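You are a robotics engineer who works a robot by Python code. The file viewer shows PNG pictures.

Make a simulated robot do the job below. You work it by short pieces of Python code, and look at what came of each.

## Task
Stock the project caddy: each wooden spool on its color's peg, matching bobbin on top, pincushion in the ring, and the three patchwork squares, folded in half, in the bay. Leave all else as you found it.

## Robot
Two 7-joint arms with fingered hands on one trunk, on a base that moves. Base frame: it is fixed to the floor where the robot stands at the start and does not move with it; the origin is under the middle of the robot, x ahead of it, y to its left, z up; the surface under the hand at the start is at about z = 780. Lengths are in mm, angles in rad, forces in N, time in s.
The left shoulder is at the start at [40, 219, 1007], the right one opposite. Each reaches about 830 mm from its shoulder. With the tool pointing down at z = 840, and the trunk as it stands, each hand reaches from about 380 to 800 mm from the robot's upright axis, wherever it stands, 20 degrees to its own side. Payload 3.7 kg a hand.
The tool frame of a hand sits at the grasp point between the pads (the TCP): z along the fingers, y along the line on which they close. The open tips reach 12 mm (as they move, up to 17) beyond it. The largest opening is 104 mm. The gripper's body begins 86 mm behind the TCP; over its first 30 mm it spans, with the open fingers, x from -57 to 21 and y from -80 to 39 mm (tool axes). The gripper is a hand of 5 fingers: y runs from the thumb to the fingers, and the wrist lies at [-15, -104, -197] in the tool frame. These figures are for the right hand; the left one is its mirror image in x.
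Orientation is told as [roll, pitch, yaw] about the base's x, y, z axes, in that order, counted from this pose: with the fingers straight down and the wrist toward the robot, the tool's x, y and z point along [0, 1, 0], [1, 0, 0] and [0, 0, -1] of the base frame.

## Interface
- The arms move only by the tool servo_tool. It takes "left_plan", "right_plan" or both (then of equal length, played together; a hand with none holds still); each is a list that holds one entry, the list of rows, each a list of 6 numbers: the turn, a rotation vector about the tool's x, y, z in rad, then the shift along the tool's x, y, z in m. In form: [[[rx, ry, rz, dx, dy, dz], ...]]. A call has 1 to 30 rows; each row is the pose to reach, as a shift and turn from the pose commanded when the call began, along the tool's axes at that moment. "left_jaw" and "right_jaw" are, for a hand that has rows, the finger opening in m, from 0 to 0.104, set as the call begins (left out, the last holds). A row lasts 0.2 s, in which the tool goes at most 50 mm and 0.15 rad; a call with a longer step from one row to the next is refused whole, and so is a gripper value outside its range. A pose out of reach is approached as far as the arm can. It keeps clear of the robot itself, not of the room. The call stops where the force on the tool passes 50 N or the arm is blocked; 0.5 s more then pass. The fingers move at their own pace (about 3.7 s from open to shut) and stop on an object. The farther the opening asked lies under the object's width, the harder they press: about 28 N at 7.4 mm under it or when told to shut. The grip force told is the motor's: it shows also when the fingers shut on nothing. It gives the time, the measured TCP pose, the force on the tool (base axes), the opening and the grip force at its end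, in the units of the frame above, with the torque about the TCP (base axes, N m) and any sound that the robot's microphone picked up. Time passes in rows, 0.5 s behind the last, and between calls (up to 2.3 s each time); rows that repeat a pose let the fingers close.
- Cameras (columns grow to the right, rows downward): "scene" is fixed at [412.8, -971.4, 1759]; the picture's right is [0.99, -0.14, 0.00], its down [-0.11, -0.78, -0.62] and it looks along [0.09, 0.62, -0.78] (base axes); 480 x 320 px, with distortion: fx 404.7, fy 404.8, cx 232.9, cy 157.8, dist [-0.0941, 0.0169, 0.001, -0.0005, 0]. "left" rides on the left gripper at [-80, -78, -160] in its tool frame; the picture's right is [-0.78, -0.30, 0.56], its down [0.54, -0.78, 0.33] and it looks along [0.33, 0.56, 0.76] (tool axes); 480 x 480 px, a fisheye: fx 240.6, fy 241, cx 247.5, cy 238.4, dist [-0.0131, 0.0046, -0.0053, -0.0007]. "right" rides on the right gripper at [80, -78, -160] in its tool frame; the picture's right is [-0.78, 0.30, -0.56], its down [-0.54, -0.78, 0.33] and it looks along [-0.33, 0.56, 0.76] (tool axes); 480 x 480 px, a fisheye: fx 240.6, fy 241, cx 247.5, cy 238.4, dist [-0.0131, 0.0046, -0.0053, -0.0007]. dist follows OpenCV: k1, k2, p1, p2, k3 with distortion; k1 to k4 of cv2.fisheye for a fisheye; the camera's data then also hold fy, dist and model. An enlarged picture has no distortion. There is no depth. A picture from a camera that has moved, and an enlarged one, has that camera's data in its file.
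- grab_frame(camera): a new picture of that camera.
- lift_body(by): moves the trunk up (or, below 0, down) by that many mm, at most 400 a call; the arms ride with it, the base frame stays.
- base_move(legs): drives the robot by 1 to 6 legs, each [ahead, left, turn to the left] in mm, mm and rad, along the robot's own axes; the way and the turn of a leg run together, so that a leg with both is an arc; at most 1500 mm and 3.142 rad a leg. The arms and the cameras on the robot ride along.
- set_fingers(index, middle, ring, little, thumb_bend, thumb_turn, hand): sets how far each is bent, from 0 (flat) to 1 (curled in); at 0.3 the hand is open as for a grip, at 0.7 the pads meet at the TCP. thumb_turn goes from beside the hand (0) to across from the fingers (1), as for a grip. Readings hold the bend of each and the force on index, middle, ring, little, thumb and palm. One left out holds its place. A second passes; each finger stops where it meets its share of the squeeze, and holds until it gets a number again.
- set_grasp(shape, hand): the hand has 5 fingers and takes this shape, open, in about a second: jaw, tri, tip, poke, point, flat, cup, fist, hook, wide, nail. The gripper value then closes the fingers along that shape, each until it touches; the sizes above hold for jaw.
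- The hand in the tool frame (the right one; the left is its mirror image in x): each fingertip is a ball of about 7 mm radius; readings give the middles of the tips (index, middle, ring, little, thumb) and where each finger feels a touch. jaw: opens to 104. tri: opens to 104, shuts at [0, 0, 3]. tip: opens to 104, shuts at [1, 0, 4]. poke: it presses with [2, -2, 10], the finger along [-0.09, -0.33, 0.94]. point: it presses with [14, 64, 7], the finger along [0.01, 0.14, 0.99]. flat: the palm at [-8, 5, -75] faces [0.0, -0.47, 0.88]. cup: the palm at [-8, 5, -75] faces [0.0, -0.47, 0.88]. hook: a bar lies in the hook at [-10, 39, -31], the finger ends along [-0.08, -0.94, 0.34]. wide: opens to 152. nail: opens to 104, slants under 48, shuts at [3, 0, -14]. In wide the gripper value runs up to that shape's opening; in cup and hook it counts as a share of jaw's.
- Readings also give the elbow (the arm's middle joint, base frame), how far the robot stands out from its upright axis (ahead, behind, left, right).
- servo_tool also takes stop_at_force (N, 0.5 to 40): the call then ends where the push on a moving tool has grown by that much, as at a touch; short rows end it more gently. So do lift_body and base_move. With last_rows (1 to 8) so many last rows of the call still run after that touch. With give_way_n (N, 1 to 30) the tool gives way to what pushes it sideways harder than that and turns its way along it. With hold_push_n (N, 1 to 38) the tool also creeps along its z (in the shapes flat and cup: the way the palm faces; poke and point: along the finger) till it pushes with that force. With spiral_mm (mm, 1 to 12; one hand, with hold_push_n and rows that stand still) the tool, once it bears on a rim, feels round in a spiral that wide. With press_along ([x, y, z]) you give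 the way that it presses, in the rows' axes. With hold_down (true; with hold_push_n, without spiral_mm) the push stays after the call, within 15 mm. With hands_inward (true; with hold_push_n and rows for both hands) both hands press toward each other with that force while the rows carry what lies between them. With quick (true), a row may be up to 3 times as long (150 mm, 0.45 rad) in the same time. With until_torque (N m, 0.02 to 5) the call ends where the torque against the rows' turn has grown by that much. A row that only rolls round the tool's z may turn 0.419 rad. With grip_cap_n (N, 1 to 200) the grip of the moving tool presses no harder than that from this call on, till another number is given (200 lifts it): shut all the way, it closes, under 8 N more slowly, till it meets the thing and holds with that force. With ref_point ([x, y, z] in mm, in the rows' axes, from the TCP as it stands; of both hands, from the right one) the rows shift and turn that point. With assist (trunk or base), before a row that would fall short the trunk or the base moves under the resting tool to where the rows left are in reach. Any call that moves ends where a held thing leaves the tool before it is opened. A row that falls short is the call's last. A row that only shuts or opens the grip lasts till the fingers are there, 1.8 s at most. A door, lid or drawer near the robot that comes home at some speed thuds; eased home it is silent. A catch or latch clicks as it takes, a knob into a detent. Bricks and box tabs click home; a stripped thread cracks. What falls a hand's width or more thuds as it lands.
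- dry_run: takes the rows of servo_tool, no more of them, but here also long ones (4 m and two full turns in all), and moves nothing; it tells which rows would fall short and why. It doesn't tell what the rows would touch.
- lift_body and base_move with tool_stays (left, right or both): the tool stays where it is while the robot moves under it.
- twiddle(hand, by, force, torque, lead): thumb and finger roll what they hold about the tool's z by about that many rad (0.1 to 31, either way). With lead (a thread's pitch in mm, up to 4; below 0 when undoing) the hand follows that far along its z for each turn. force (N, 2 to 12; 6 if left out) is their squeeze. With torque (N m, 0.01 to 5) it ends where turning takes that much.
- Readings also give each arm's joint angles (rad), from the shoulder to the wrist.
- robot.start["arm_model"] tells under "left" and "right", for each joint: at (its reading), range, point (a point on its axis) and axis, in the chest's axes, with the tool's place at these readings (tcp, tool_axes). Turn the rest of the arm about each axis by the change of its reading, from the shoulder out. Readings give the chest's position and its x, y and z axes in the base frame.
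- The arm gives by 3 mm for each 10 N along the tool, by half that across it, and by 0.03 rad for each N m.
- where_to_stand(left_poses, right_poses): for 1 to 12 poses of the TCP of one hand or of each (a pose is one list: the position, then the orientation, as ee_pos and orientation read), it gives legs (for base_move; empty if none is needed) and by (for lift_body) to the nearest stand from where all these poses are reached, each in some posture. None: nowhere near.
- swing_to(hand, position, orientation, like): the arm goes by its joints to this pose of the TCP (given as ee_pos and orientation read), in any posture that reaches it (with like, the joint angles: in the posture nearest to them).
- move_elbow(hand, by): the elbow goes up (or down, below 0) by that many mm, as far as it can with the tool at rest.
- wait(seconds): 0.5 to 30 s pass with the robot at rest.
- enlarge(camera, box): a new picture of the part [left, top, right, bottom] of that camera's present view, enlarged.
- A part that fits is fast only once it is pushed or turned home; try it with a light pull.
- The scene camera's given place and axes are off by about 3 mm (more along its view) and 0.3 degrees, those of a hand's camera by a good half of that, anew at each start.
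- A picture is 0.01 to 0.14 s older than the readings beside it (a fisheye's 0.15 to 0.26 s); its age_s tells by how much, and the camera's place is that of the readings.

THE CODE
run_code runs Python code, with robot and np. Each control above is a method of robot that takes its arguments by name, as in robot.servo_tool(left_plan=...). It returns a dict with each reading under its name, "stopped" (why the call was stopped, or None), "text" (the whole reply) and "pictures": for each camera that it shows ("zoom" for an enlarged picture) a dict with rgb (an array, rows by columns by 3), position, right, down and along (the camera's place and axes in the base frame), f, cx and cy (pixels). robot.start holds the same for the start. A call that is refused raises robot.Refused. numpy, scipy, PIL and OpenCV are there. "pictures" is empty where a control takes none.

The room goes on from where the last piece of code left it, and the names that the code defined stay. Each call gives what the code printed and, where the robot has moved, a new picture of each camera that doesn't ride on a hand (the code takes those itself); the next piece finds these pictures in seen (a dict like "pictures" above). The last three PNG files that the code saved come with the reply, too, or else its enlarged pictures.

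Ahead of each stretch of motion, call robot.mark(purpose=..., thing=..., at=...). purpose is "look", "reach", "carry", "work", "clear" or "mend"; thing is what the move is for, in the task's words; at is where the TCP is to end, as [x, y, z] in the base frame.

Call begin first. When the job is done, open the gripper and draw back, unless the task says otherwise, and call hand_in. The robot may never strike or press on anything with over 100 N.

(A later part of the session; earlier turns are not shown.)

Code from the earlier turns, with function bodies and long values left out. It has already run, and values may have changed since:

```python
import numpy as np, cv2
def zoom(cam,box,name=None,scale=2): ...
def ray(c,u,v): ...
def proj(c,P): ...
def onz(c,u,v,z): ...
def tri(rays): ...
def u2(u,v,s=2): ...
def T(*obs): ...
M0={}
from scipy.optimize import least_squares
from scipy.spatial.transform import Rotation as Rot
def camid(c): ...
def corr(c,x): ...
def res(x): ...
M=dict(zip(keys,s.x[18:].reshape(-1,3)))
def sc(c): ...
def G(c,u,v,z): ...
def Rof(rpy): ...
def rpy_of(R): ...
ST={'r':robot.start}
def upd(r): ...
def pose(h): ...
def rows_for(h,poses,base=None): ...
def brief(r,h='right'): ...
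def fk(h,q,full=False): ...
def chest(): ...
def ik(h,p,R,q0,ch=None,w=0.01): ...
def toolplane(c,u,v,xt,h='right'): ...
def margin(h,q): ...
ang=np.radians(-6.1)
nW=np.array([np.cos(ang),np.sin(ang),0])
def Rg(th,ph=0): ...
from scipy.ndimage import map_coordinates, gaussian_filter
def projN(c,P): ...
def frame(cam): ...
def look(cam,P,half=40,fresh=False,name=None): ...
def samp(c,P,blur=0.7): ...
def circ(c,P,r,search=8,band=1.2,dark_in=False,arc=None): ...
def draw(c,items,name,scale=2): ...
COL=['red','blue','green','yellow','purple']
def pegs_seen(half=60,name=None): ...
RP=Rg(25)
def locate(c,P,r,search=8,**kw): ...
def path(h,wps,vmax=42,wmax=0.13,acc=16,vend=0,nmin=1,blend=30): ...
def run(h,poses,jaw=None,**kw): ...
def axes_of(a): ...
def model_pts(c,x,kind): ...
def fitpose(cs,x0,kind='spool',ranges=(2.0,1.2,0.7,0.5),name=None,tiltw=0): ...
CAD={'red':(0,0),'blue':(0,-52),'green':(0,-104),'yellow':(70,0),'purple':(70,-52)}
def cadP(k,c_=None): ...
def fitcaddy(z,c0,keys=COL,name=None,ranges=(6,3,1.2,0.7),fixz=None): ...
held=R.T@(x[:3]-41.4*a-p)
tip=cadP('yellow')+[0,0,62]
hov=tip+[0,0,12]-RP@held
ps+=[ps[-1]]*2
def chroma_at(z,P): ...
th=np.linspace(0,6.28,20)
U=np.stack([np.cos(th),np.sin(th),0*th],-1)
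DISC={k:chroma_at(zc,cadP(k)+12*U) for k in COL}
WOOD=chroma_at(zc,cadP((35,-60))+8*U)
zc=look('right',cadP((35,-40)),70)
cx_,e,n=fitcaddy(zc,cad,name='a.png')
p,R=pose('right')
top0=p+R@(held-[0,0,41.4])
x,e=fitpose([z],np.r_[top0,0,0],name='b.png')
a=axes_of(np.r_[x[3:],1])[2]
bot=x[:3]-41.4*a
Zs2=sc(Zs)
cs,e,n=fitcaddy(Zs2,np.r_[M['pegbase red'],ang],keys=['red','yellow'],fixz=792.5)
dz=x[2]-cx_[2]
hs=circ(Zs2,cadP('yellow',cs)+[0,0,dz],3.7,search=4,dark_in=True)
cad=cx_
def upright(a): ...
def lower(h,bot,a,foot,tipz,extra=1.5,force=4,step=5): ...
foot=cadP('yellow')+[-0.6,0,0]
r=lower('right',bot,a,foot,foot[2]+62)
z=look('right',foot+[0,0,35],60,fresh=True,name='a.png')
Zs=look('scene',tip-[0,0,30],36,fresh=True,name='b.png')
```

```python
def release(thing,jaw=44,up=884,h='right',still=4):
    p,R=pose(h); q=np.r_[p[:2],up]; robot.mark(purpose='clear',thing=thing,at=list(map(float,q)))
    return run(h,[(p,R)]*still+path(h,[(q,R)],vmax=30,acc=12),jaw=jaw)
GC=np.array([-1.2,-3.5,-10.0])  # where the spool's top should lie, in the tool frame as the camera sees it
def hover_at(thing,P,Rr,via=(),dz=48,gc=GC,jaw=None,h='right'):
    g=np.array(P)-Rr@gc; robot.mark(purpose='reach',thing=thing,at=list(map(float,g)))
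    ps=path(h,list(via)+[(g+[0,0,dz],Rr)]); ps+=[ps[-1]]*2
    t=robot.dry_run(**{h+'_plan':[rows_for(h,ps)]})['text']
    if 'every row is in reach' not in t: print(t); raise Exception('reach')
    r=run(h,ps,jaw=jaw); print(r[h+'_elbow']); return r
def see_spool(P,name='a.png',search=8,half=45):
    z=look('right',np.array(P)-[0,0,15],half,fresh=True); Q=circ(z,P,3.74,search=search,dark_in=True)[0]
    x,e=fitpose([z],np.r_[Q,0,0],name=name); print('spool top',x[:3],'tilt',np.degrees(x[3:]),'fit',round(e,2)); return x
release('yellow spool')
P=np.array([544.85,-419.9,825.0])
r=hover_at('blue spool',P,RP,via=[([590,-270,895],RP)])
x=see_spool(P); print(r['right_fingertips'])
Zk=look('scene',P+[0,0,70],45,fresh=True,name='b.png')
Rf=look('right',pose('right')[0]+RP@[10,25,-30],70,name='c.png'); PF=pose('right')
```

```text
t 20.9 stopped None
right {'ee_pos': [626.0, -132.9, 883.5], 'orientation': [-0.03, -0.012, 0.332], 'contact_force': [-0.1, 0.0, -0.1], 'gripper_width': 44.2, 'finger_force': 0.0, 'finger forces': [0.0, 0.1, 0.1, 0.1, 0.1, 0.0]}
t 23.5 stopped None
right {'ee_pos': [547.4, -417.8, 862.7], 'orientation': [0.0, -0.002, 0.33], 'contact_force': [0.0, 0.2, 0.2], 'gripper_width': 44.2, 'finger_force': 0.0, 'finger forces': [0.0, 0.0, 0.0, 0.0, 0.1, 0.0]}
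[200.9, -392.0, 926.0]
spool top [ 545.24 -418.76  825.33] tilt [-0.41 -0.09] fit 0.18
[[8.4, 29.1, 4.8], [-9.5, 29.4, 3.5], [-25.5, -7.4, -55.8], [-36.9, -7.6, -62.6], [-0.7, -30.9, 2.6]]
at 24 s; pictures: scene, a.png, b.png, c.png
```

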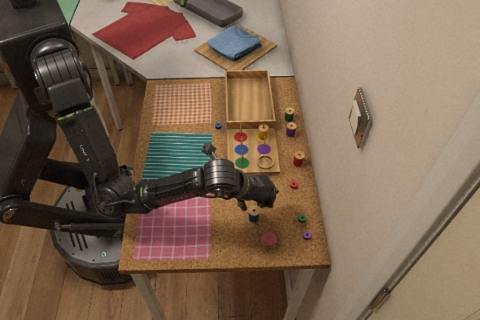

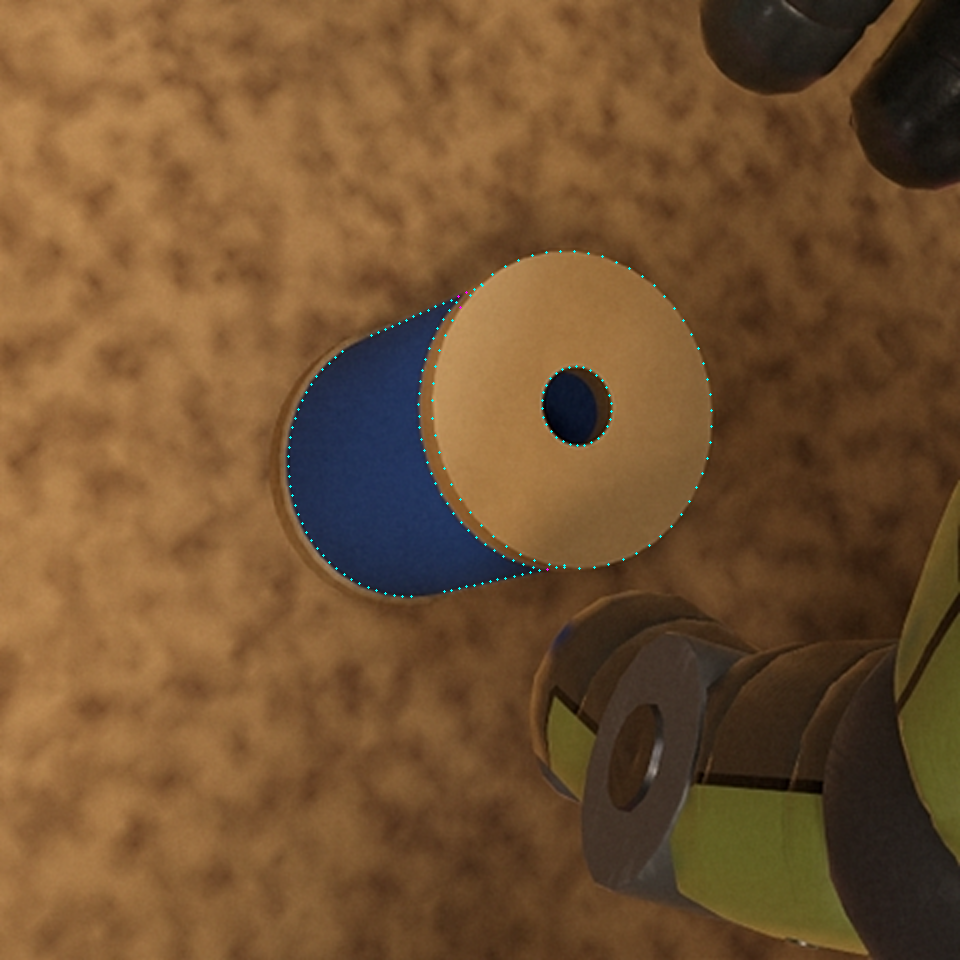

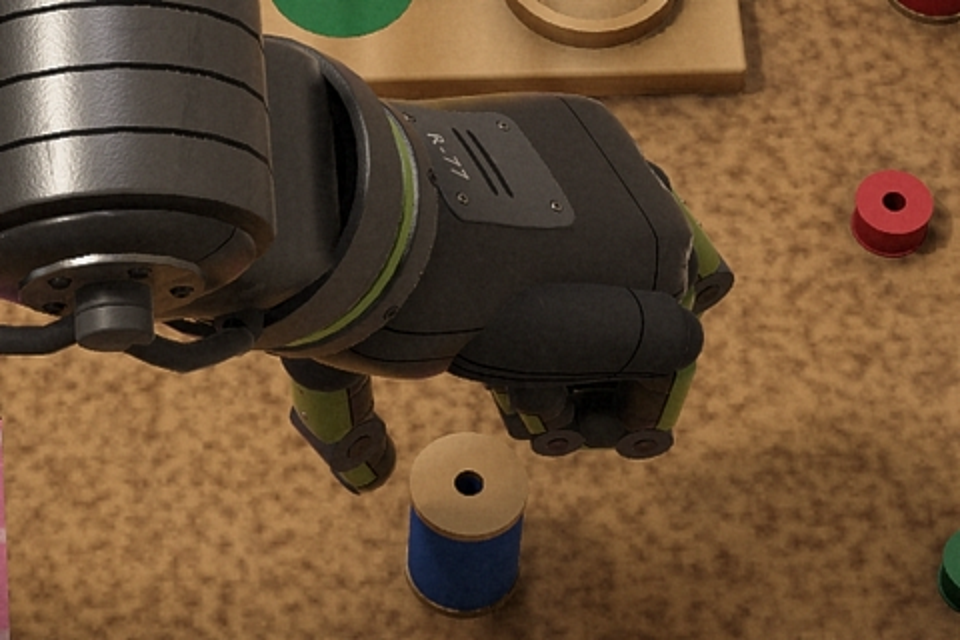

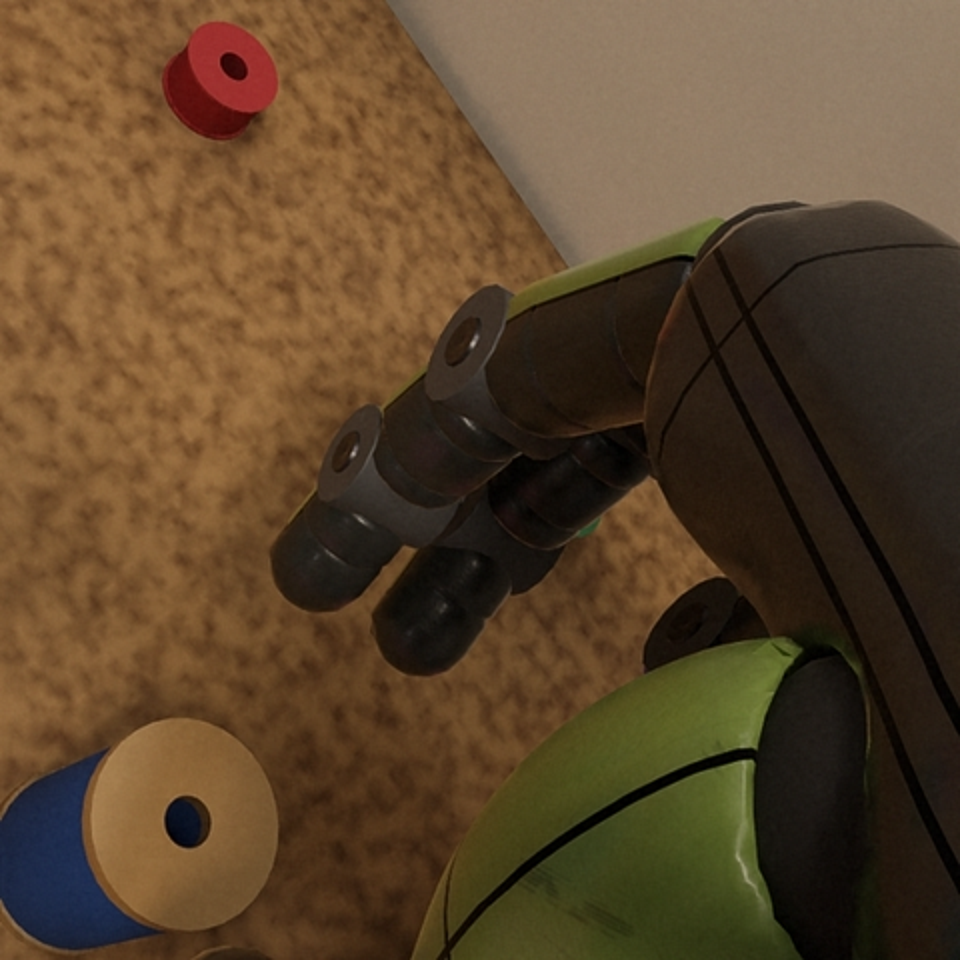

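```python
p,R=pose('right'); Ps_=circ(sc(Zk),M['sp blue'],3.7,search=2,dark_in=True)[0]; off=x[:3]-Ps_; print('hand frame - scene frame',off)
for nm,uv,xt in [('mid PIP',(712,293),-18),('mid PIP outer',(735,278),-12),('little PIP',(646,444),-48),('little PIP outer',(675,440),-46),('little MCP outer',(703,345),-48),('ring MCP outer',(696,255),-30),('mid MCP outer',(670,185),-10)]:
    o,d=ray(sc(Zk),*u2(*uv)); o=R.T@(o+off-p); d=R.T@d; print(nm,o+d*(xt-o[0])/d[0]-[GC[0],GC[1],0])
for nm,uv,xt in [('idx PIP',(462,342),19),('idx PIP outer',(500,286),19),('idx DIP',(346,452),17),('idx tip',(320,560),8.4),('mid tip',(420,622),-9.5),('ring PIP',(685,622),-20)]:
    print(nm,toolplane(Rf,*uv,xt)-[GC[0],GC[1],0])
def grasp(x,Rr,gc=GC,cap=8,h='right'):
    g=x[:3]-Rr@gc
    run(h,path(h,[(g+[0,0,22],Rr),(g,Rr)],vmax=16,acc=8,blend=8))
    return run(h,[(g,Rr)]*4,jaw=0,grip_cap_n=cap)
def see_held(top0,name='b.png'):
    p,R=pose('right'); P=p+R@top0; z=look('right',P-[0,0,15],48,fresh=True)
    Q=circ(z,P,3.74,search=5,dark_in=True)[0]
    x,e=fitpose([z],np.r_[Q,0,0],name=name,ranges=(3,2,1.2,0.7,0.5)); a=axes_of(np.r_[x[3:],1])[2]; bot=x[:3]-41.4*a
    print('held top(tool)',R.T@(x[:3]-p),'tilt',np.degrees(x[3:]),'fit',round(e,2)); return x[:3],bot,a
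def carry(thing,col,bot,a,Rn,via,gap=12,zseat=0):
    p,R=pose('right'); hb=R.T@(bot-p); hov=cadP(col)+[0,0,62+gap]-Rn@hb
    robot.mark(purpose='carry',thing=thing,at=list(map(float,cadP(col)+[0,0,zseat]-Rn@hb)))
    d=hov-np.array(via[-1][0]); d[2]=0; d/=np.linalg.norm(d)
    ps=path('right',list(via)+[(hov-12*d+[0,0,6],Rn),(hov,Rn)]); ps+=[ps[-1]]*2
    t=robot.dry_run(right_plan=[rows_for('right',ps)])['text']
    if 'every row is in reach' not in t: print(t); raise Exception('reach')
    r=run('right',ps); print(r['right_elbow']); return r
def see_caddy(keys=COL,name='a.png',half=70,**kw):
    z=look('right',np.mean([cadP(k) for k in keys],0),half)
    c_,e,n=fitcaddy(z,cad,keys=keys,name=name,**kw); print('caddy',c_[:3],round(np.degrees(c_[3]),2),round(e,2),n); return c_
grasp(x,RP)
top,bot,a=see_held(GC); p,R=pose('right'); ht=R.T@(top-p)
assert np.linalg.norm(ht-GC)<4
carry('blue spool','blue',bot,a,RP,[(p+[0,0,50],RP),([548,-310,910],RP)])
top,bot,a=see_held(ht); c_=see_caddy(['red','blue','green'])
print('tip - bottom',cadP('blue',c_)+[0,0,62]-bot)
Zs=look('scene',cadP('blue')+[0,0,60],36,fresh=True,name='c.png')
```

```text
hand frame - scene frame [ 0.35 -0.06  2.71]
mid PIP [-16.8   54.66 -36.23]
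mid PIP outer [-10.8   65.57 -27.33]
little PIP [-46.8   18.88 -37.28]
little PIP outer [-44.8   28.62 -29.01]
little MCP outer [-46.8   31.13 -71.14]
ring MCP outer [-28.8   39.2  -78.61]
mid MCP outer [ -8.8   44.03 -78.04]
idx PIP [ 20.2  41.1 -34.5]
idx PIP outer [ 20.2   47.65 -39.06]
idx DIP [18.2  37.16 -8.78]
idx tip [ 9.6  30.84  6.55]
mid tip [-8.3  31.61  6.99]
ring PIP [-18.8   24.34 -36.85]
t 25.1 stopped None
right {'ee_pos': [547.7, -416.7, 814.9], 'orientation': [0.002, 0.0, 0.328], 'contact_force': [0.0, 0.2, 0.1], 'gripper_width': 44.2, 'finger_force': 0.0, 'finger forces': [0.0, 0.0, 0.1, 0.1, 0.1, 0.1]}
t 26.4 stopped None
right {'ee_pos': [548.1, -416.2, 815.6], 'orientation': [0.002, 0.0, 0.328], 'contact_force': [0.0, 0.2, 0.2], 'gripper_width': 24.1, 'finger_force': 8.0, 'finger forces': [0.6, 0.7, 0.0, 0.1, 1.0, 0.0]}
   > right_touch: [[7.2, 9.1, 4.2], [-7.3, 12.4, 4.1], -, -, [-0.3, -16.6, 2.8]]
held top(tool) [-1.6  -4.88 -9.56] tilt [-0.31 -0.13] fit 0.28
t 28.7 stopped None
right {'ee_pos': [552.4, -176.5, 899.7], 'orientation': [0.002, 0.002, 0.33], 'contact_force': [0.1, 0.0, -0.1], 'gripper_width': 21.3, 'finger_force': 7.6, 'finger forces': [3.3, 4.4, 0.0, 0.0, 7.5, 0.0]}
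   > right_touch: [[6.3, 10.0, 4.2], [-7.4, 12.5, 4.2], -, -, [-0.3, -15.1, 3.3]]
[258.9, -314.9, 902.1]
held top(tool) [ -3.19  -4.21 -10.  ] tilt [1.98 0.43] fit 0.28
caddy [ 553.48 -128.23  793.62] -6.17 0.1 {'red': 68, 'blue': 2, 'green': 57}
tip - bottom [ -0.15   1.28 -12.71]
at 29 s; pictures: scene, b.png, a.png, c.png
```

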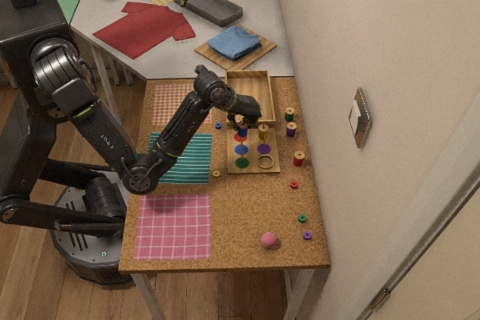

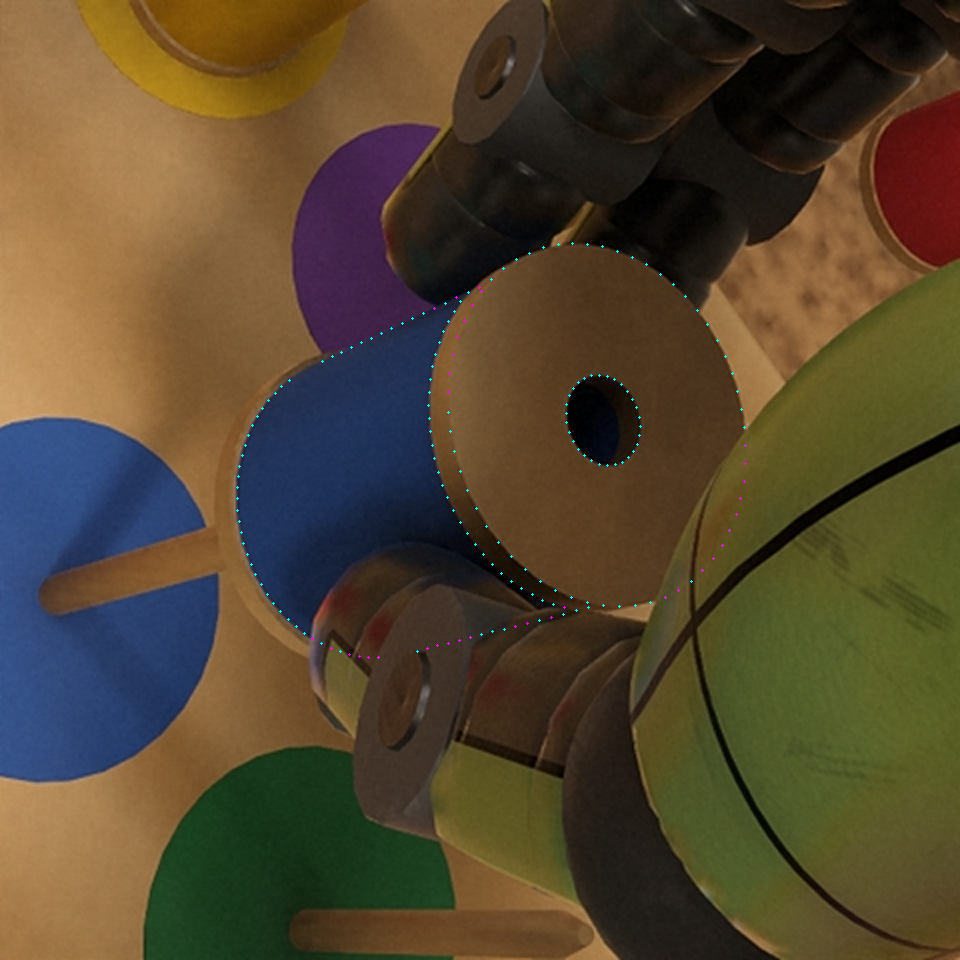

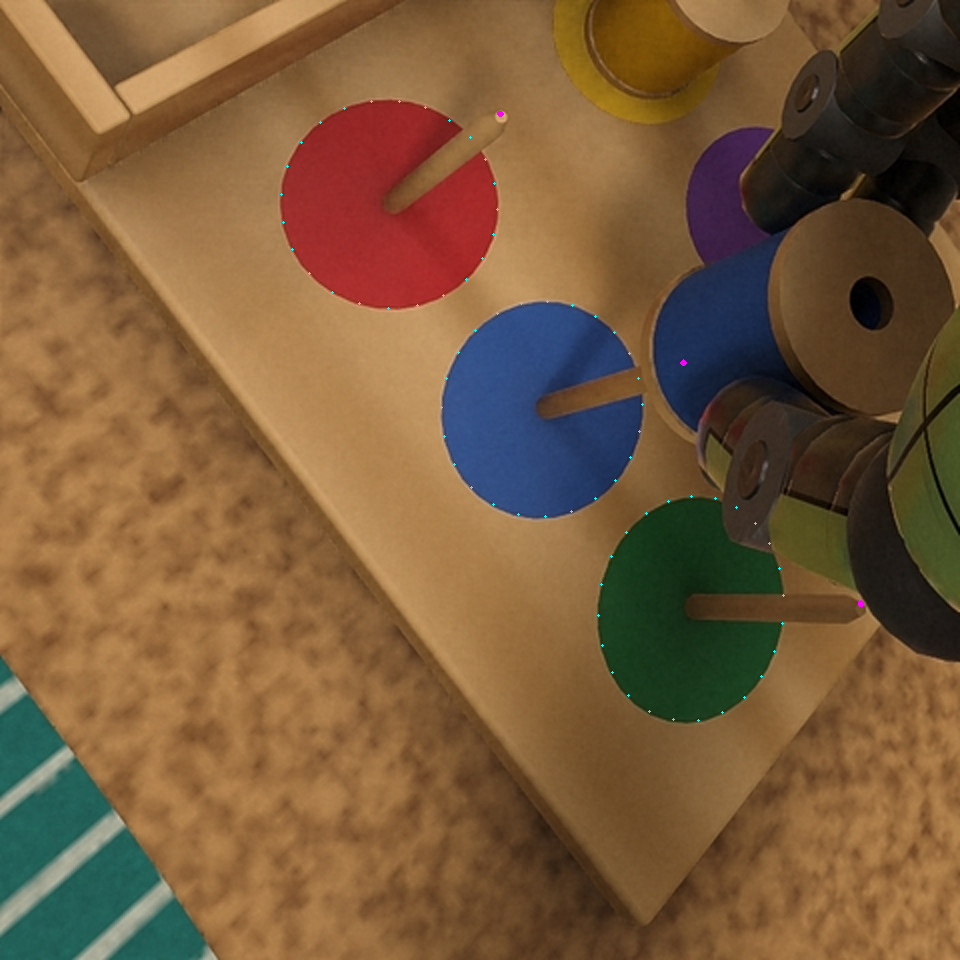

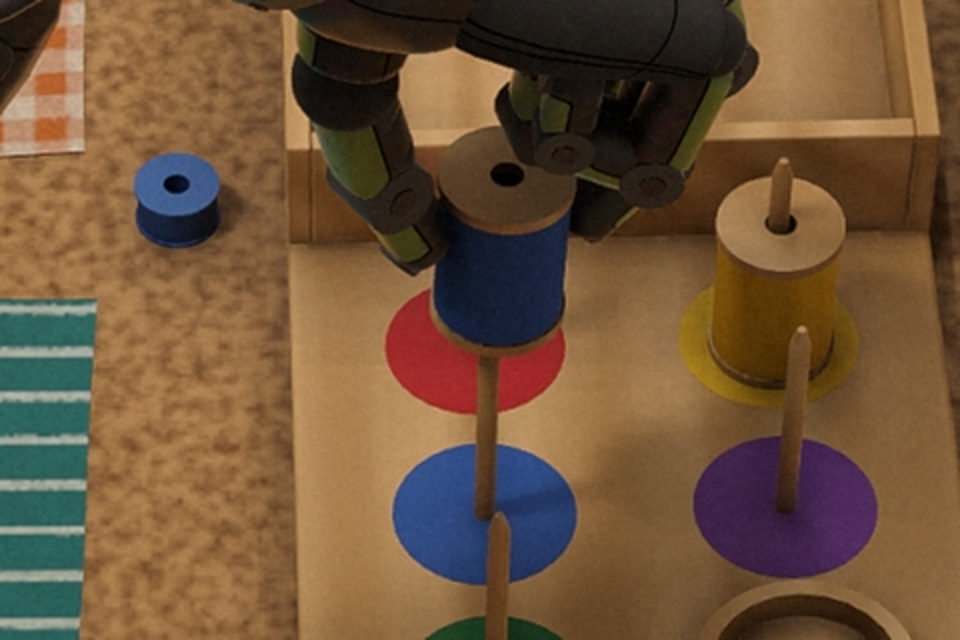

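```python
cad=c_; BIAS=np.array([-0.7,-0.2,0])
foot=cadP('blue')+BIAS
r=lower('right',bot,a,foot,foot[2]+62,extra=0.5)
Zs=look('scene',foot+[0,0,30],36,fresh=True,name='c.png')
# spheres of the right hand (tri, open ~44), tool frame as the camera sees it
HS=[('idx tip',(9.6,31,5),7.5),('idx DIP',(11,37,-9),10),('idx PIP',(12,41,-35),12),('idx MCP',(13,28,-76),12),('mid tip',(-8.3,31,5),7.5),('mid DIP',(-9,44,-9),10),('mid PIP',(-10,54,-36),12),('mid MCP',(-9,34,-78),12),
('ring PIP',(-26,27,-35),11),('ring DIP',(-25,0,-40),10),('ring MCP',(-29,29,-78),11),('lit PIP',(-41,19,-37),10),('lit DIP',(-40,-2,-42),9),('lit MCP',(-47,20,-71),11),('hypo',(-44,-20,-100),15),('hypo2',(-42,-55,-125),17),
('th tip',(0,-28,3),8),('th IP',(0,-40,-20),12),('th MP',(3,-47,-55),15),('wrist',(-15,-104,-197),55),('cam',(84,-84,-170),28)]
HSP=np.array([s[1] for s in HS],float)+[GC[0],GC[1],0]; HSR=np.array([s[2] for s in HS],float)
OB={}  # name:(centre xy, radius, top z)
def setobs():
    OB.clear()
    for k in COL:
        OB['peg '+k]=(cadP(k)[:2],2.5,cad[2]+62)
        OB['sp '+k]=(cadP(k)[:2],15,cad[2]+41.5) if ('sp '+k) in DONE else (M['sp '+k][:2],15,825)
        OB['bob '+k]=(cadP(k)[:2],10.7,cad[2]+53) if ('bob '+k) in DONE else (M['bob '+k][:2],10.7,794.5)
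    OB['cushion']=(M0['cushion'][:2],20,825)
DONE={'sp yellow','sp blue'}; setobs()
BAY=[np.array(b) for b in ([516,-86],[665,-102],[692,147],[542,163])]
def clearance(ps,skip=(),top=3):
    res={}
    for p,R in ps:
        W=p+HSP@R.T
        ds={'wall':779.5-W@nW-HSR,'table':W[:,2]-783-HSR}
        for k,(c,rr,zt_) in OB.items():
            if k in skip: continue
            dr=np.linalg.norm(W[:,:2]-c,axis=1)-rr; dz=W[:,2]-zt_
            ds[k]=np.where((dr<0)&(dz<0),np.maximum(dr,dz),np.hypot(np.maximum(dr,0),np.maximum(dz,0)))-HSR
        for i in range(4):
            A,B=BAY[i],BAY[(i+1)%4]; t=np.clip((W[:,:2]-A)@(B-A)/((B-A)@(B-A)),0,1); dr=np.linalg.norm(W[:,:2]-A-t[:,None]*(B-A),axis=1)-3
            ds['bay%d'%i]=np.hypot(np.maximum(dr,0),np.maximum(W[:,2]-828,0))-HSR
        for k,d in ds.items():
            if k not in res or d.min()<res[k][0]: res[k]=(round(float(d.min()),1),HS[d.argmin()][0])
    return sorted([(v[0],k,v[1]) for k,v in res.items()])[:top]
def gc_lean(Rr,depth=13.5):  # top centre such that the spool's axis passes the grasp centre
    return np.array([GC[0],GC[1],3.5])+Rr.T@np.array([0,0,depth])
for k in('purple','green','red'):
    for th,ph in((60,15),(70,15),(75,15),(75,22),(85,18),(-60,-8)):
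        Rr=Rg(th,ph); g=np.r_[M['sp '+k][:2],825]-Rr@gc_lean(Rr)
        qq,e,er=ik('right',g,Rr,np.array(ST['r']['right_joint angles']))
        print(k,th,ph,clearance([(g,Rr),(g+[0,0,30],Rr)],skip=['sp '+k],top=2),round(e,1),round(margin('right',qq).min(),2))
    for th in(25,35,45):
        Rr=Rg(th,15); g=cadP(k)+[0,0,41.5]-Rr@gc_lean(Rr); print('   place',th,clearance([(g,Rr),(g+[0,0,30],Rr)],skip=['peg '+k],top=2))
```

```text
t 33.0 stopped stopped in row 17 (right hand): the force on the tool changed by as much as was asked; the commanded pose now lies on the row's line, as far along as the tool got
right {'ee_pos': [550.5, -176.0, 827.2], 'orientation': [-0.002, -0.028, 0.33], 'contact_force': [-0.1, 0.5, 1.9], 'gripper_width': 21.0, 'finger_force': 8.0, 'finger forces': [3.2, 4.8, 0.0, 0.0, 7.5, 0.0]}
   > right_touch: [[6.4, 8.8, 4.3], [-6.8, 11.4, 4.0], -, -, [-0.9, -15.9, 2.8]]
bottom above foot [-0.12 -0.39  2.07]
purple 60 15 [(3.5, 'sp green', 'idx DIP'), (9.4, 'wall', 'lit PIP')] 0.0 0.8
purple 70 15 [(2.8, 'sp green', 'idx DIP'), (10.2, 'wall', 'lit PIP')] 0.0 0.75
purple 75 15 [(3.5, 'sp green', 'idx DIP'), (11.1, 'wall', 'lit PIP')] 0.0 0.72
purple 75 22 [(3.5, 'sp green', 'idx DIP'), (16.0, 'table', 'idx tip')] 0.0 0.81
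purple 85 18 [(-0.3, 'sp green', 'mid DIP'), (16.1, 'wall', 'lit PIP')] 0.0 0.68
purple -60 -8 [(15.9, 'wall', 'idx PIP'), (16.3, 'bay1', 'th IP')] 0.0 0.41
   place 25 [(8.4, 'sp blue', 'th IP'), (11.5, 'sp yellow', 'idx DIP')]
   place 35 [(4.6, 'sp yellow', 'idx DIP'), (9.3, 'peg yellow', 'idx PIP')]
   place 45 [(-2.1, 'sp yellow', 'idx DIP'), (1.2, 'peg yellow', 'idx PIP')]
green 60 15 [(7.1, 'wall', 'lit PIP'), (16.0, 'bay1', 'th IP')] 0.0 0.72
green 70 15 [(7.9, 'wall', 'lit PIP'), (10.9, 'sp purple', 'th IP')] 0.0 0.72
green 75 15 [(8.4, 'sp purple', 'th IP'), (8.7, 'wall', 'lit PIP')] 0.0 0.72
green 75 22 [(9.7, 'sp purple', 'th IP'), (14.8, 'wall', 'lit PIP')] 0.0 0.75
green 85 18 [(4.8, 'sp purple', 'th IP'), (13.8, 'wall', 'lit PIP')] 0.0 0.72
green -60 -8 [(3.2, 'sp purple', 'mid DIP'), (13.6, 'wall', 'idx PIP')] 0.0 0.46
   place 25 [(11.5, 'sp blue', 'idx DIP'), (17.3, 'peg blue', 'idx PIP')]
   place 35 [(4.6, 'sp blue', 'idx DIP'), (9.3, 'peg blue', 'idx PIP')]
   place 45 [(-2.1, 'sp blue', 'idx DIP'), (1.2, 'peg blue', 'idx PIP')]
red 60 15 [(0.8, 'wall', 'lit PIP'), (17.1, 'table', 'idx tip')] 0.0 0.76
red 70 15 [(1.6, 'wall', 'lit PIP'), (17.1, 'table', 'idx tip')] 0.0 0.69
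red 75 15 [(2.4, 'wall', 'lit PIP'), (17.1, 'table', 'idx tip')] 0.0 0.65
red 75 22 [(8.5, 'wall', 'lit PIP'), (16.0, 'table', 'idx tip')] 0.0 0.74
red 85 18 [(7.4, 'wall', 'lit PIP'), (16.6, 'table', 'idx tip')] 0.0 0.59
red -60 -8 [(7.3, 'wall', 'idx PIP'), (18.4, 'table', 'mid tip')] 0.0 0.46
   place 25 [(-2.6, 'bay0', 'idx DIP'), (6.0, 'sp yellow', 'mid DIP')]
   place 35 [(-6.3, 'bay0', 'idx DIP'), (12.2, 'sp yellow', 'mid DIP')]
   place 45 [(-7.2, 'bay0', 'idx DIP'), (14.9, 'sp blue', 'th tip')]
at 33 s; pictures: scene, c.png
```

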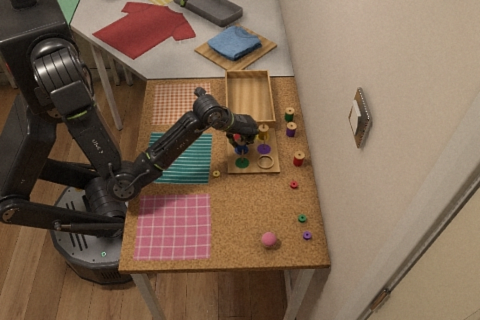

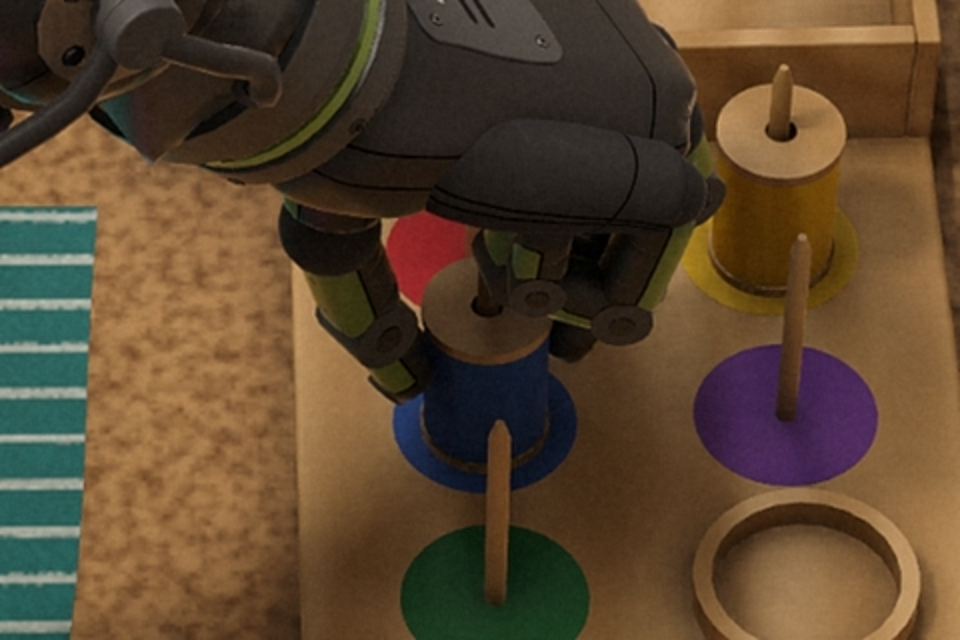

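```python
release('blue spool')
Rr=Rg(63,17); P=np.r_[M['sp green'][:2]+[0.4,-0.5],825]; gc=gc_lean(Rr); g=P-Rr@gc
via=[([640,-115,898],Rg(50,13))]
ps=path('right',via+[(g+[0,0,48],Rr)]); print(clearance(ps,top=4))
assert clearance(ps)[0][0]>5
r=hover_at('green spool',P,Rr,via=via,gc=gc)
x=see_spool(P)
Zk=look('scene',P+[0,0,70],45,fresh=True,name='b.png')
print(clearance([(x[:3]-Rr@gc,Rr)],skip=['sp green'],top=4))
```

```text
t 36.5 stopped None
right {'ee_pos': [549.9, -175.4, 883.4], 'orientation': [-0.002, -0.028, 0.33], 'contact_force': [-0.1, 0.1, -0.2], 'gripper_width': 43.7, 'finger_force': 0.0, 'finger forces': [0.0, 0.1, 0.0, 0.2, 0.0, 0.0]}
[(8.3, 'wall', 'lit PIP'), (19.9, 'peg blue', 'th tip'), (24.3, 'peg yellow', 'mid tip'), (27.1, 'sp green', 'idx tip')]
t 38.8 stopped None
right {'ee_pos': [725.8, -58.0, 862.7], 'orientation': [-0.3, -0.004, 0.998], 'contact_force': [-0.2, 0.1, 0.0], 'gripper_width': 43.7, 'finger_force': 0.2, 'finger forces': [0.0, 0.0, 0.1, 0.1, 0.0, 0.1]}
[370.0, -231.0, 973.1]
spool top [725.9  -64.65 826.2 ] tilt [-0.44 -0.39] fit 0.34
[(7.8, 'wall', 'lit PIP'), (13.3, 'sp purple', 'th IP'), (18.0, 'table', 'idx tip'), (18.2, 'bay1', 'th IP')]
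at 39 s; pictures: scene, a.png, b.png
```

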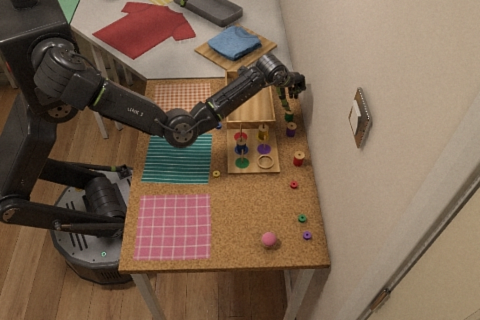

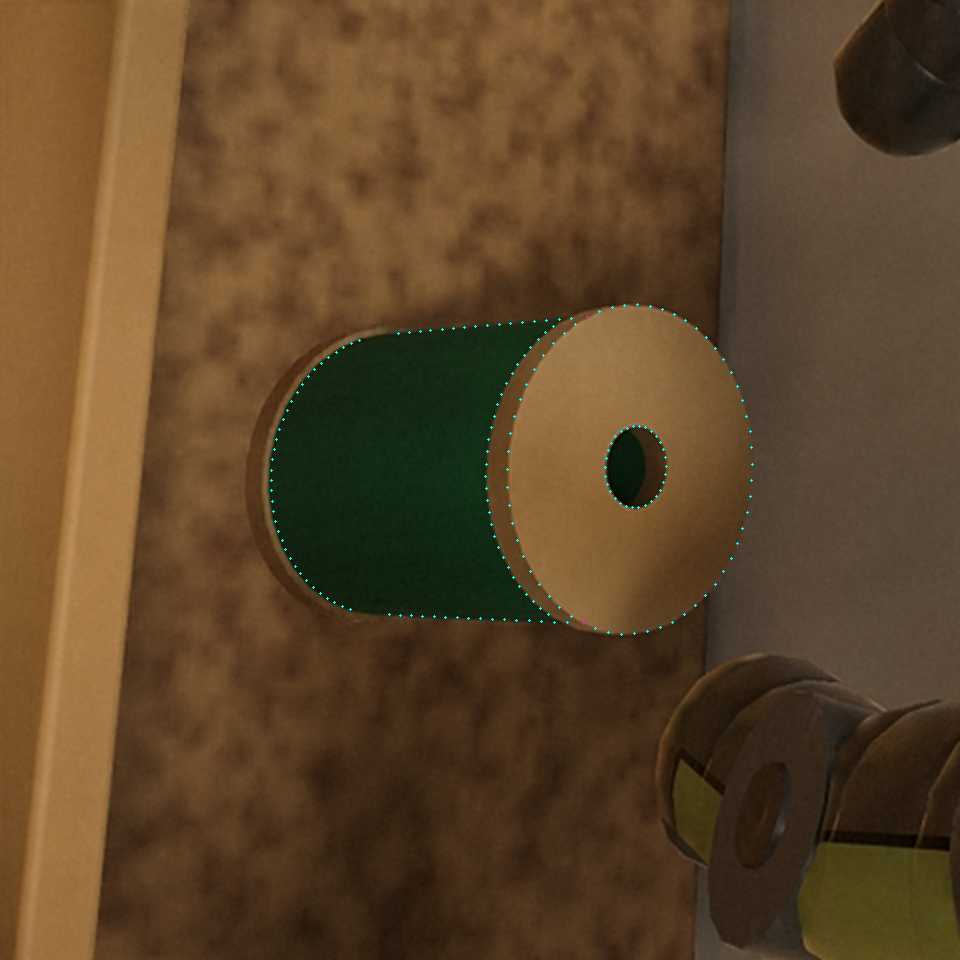

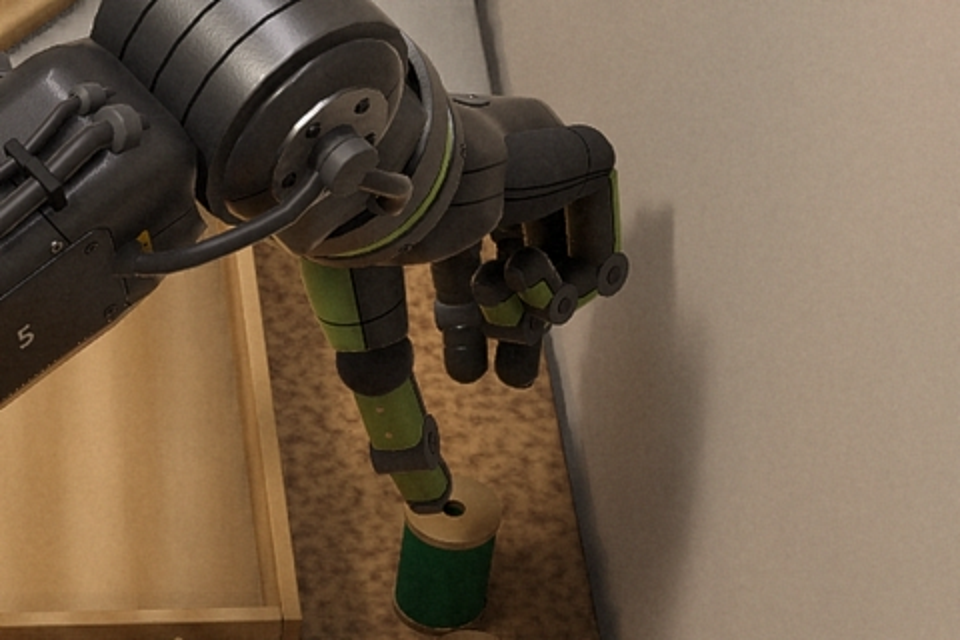

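```python
def grasp(x,Rr,gc=GC,cap=8,h='right',rows=6):
    g=x[:3]-Rr@gc
    run(h,path(h,[(g+[0,0,22],Rr),(g,Rr)],vmax=16,acc=8,blend=8))
    return run(h,[(g,Rr)]*rows,jaw=0,grip_cap_n=cap)
grasp(x,Rr,gc)
top,bot,a=see_held(gc,name='c.png'); p,R=pose('right'); ht=R.T@(top-p)
assert np.linalg.norm(ht-gc)<5 and a[2]>0.99
Rn=Rg(22,17)
carry('green spool','green',bot,a,Rn,[(p+[-4,0,62],Rr),([665,-125,914],Rg(50,17))])
top,bot,a=see_held(ht); c_=see_caddy(['red','green','purple'])
print('tip - bottom',cadP('green',c_)+[0,0,62]-bot)
Zs=look('scene',cadP('green')+[0,0,60],36,fresh=True,name='c.png')
```

```text
t 40.1 stopped None
right {'ee_pos': [726.3, -60.3, 815.4], 'orientation': [-0.302, 0.003, 0.996], 'contact_force': [0.0, 0.3, -0.2], 'gripper_width': 43.7, 'finger_force': 0.0, 'finger forces': [0.1, 0.0, 0.1, 0.0, 0.0, 0.0]}
t 41.8 stopped None
right {'ee_pos': [725.5, -60.6, 815.8], 'orientation': [-0.29, -0.002, 0.988], 'contact_force': [0.0, 0.3, -0.1], 'gripper_width': 23.0, 'finger_force': 5.5, 'finger forces': [2.9, 3.1, 0.0, 0.0, 5.6, 0.0]}
   > right_touch: [[5.6, 13.2, 5.2], [-7.1, 14.7, 3.6], -, -, [-1.4, -15.1, 2.8]]
held top(tool) [-5.36 -2.99 -9.  ] tilt [ 0.83 -0.3 ] fit 0.48
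t 44.5 stopped None
right {'ee_pos': [545.1, -229.1, 899.3], 'orientation': [-0.297, 0.004, 0.274], 'contact_force': [0.0, 0.1, 0.0], 'gripper_width': 23.2, 'finger_force': 5.2, 'finger forces': [2.9, 4.0, 0.1, 0.1, 5.4, 0.0]}
   > right_touch: [[5.2, 13.5, 5.3], [-7.1, 13.7, 3.0], -, -, [-1.1, -15.8, 2.8]]
[243.8, -350.2, 914.2]
held top(tool) [-5.09 -2.82 -9.49] tilt [-1.14  3.62] fit 0.27
caddy [ 553.56 -127.75  794.21] -6.16 0.1 {'red': 69, 'green': 69, 'purple': 34}
tip - bottom [ -1.41   3.32 -12.36]
at 45 s; pictures: scene, b.png, a.png, c.png
```

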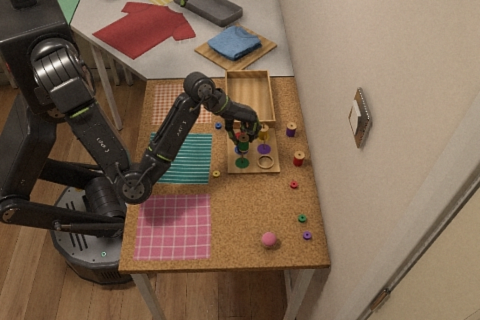

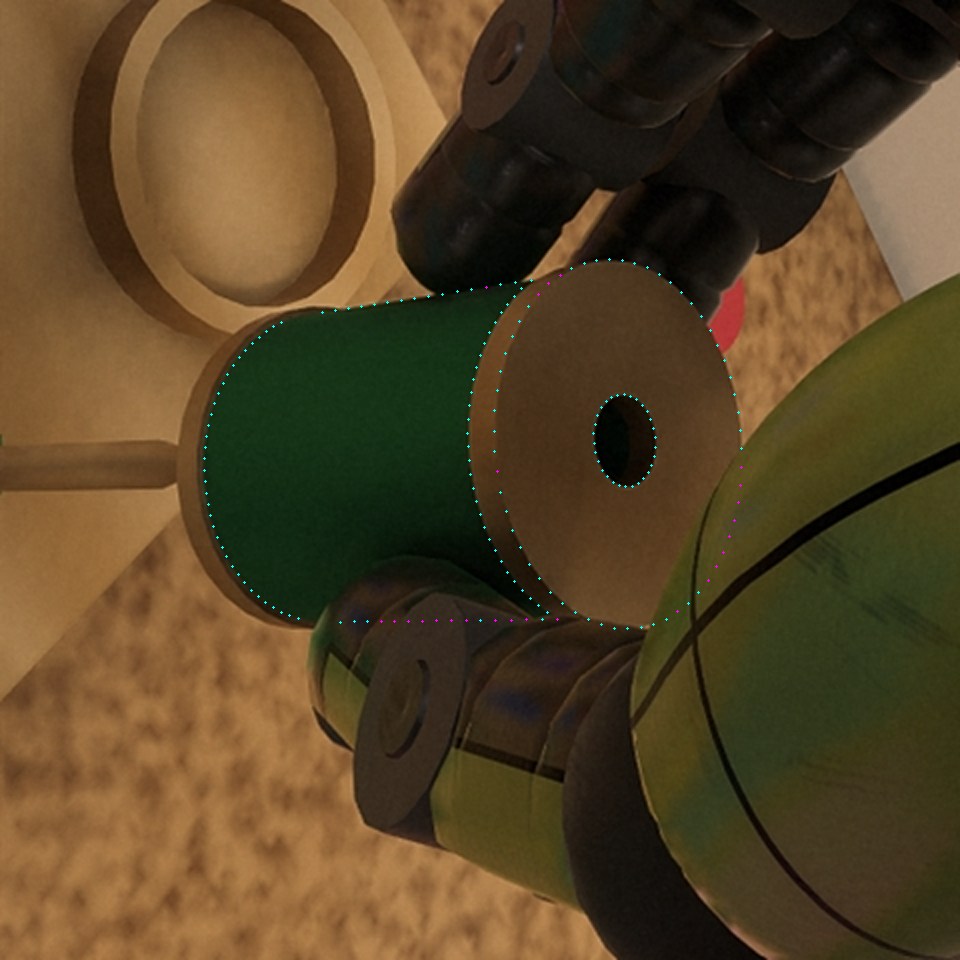

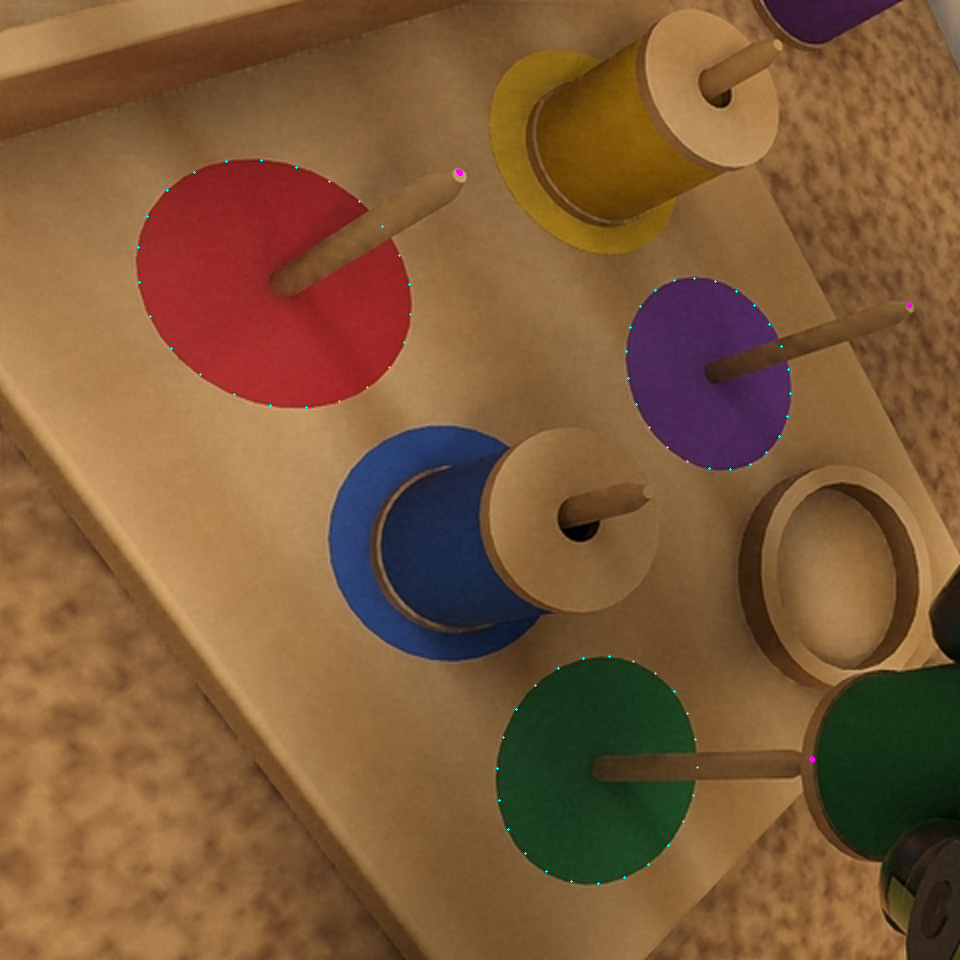

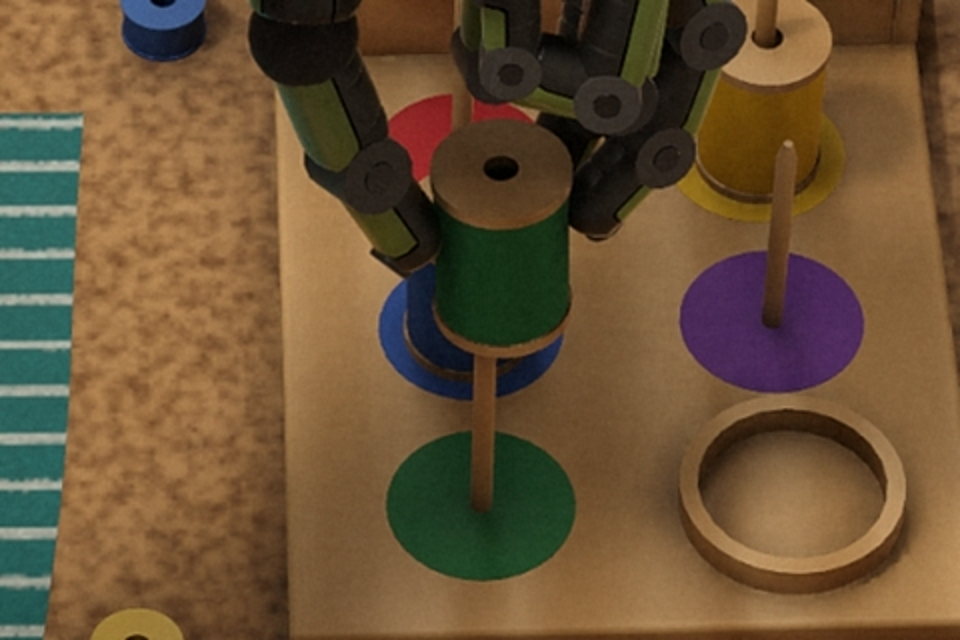

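```python
cad=c_; foot=cadP('green')+[-0.3,0,0]
r=lower('right',bot,a,foot,foot[2]+62,extra=0.5)
Zs=look('scene',foot+[0,0,30],36,fresh=True,name='c.png')
z=look('right',foot+[0,0,35],60,fresh=True,name='a.png')
```

```text
t 48.4 stopped None
right {'ee_pos': [544.5, -227.4, 826.1], 'orientation': [-0.232, -0.002, 0.276], 'contact_force': [-0.5, 0.2, 2.7], 'gripper_width': 22.7, 'finger_force': 8.3, 'finger forces': [2.8, 4.3, 0.0, 0.0, 6.4, 0.1]}
   > right_touch: [[4.6, 12.9, 4.1], [-6.6, 14.0, 3.5], -, -, [-2.4, -15.1, 3.3]]
bottom above foot [0.75 0.36 0.9 ]
at 48 s; pictures: scene, c.png, a.png
```

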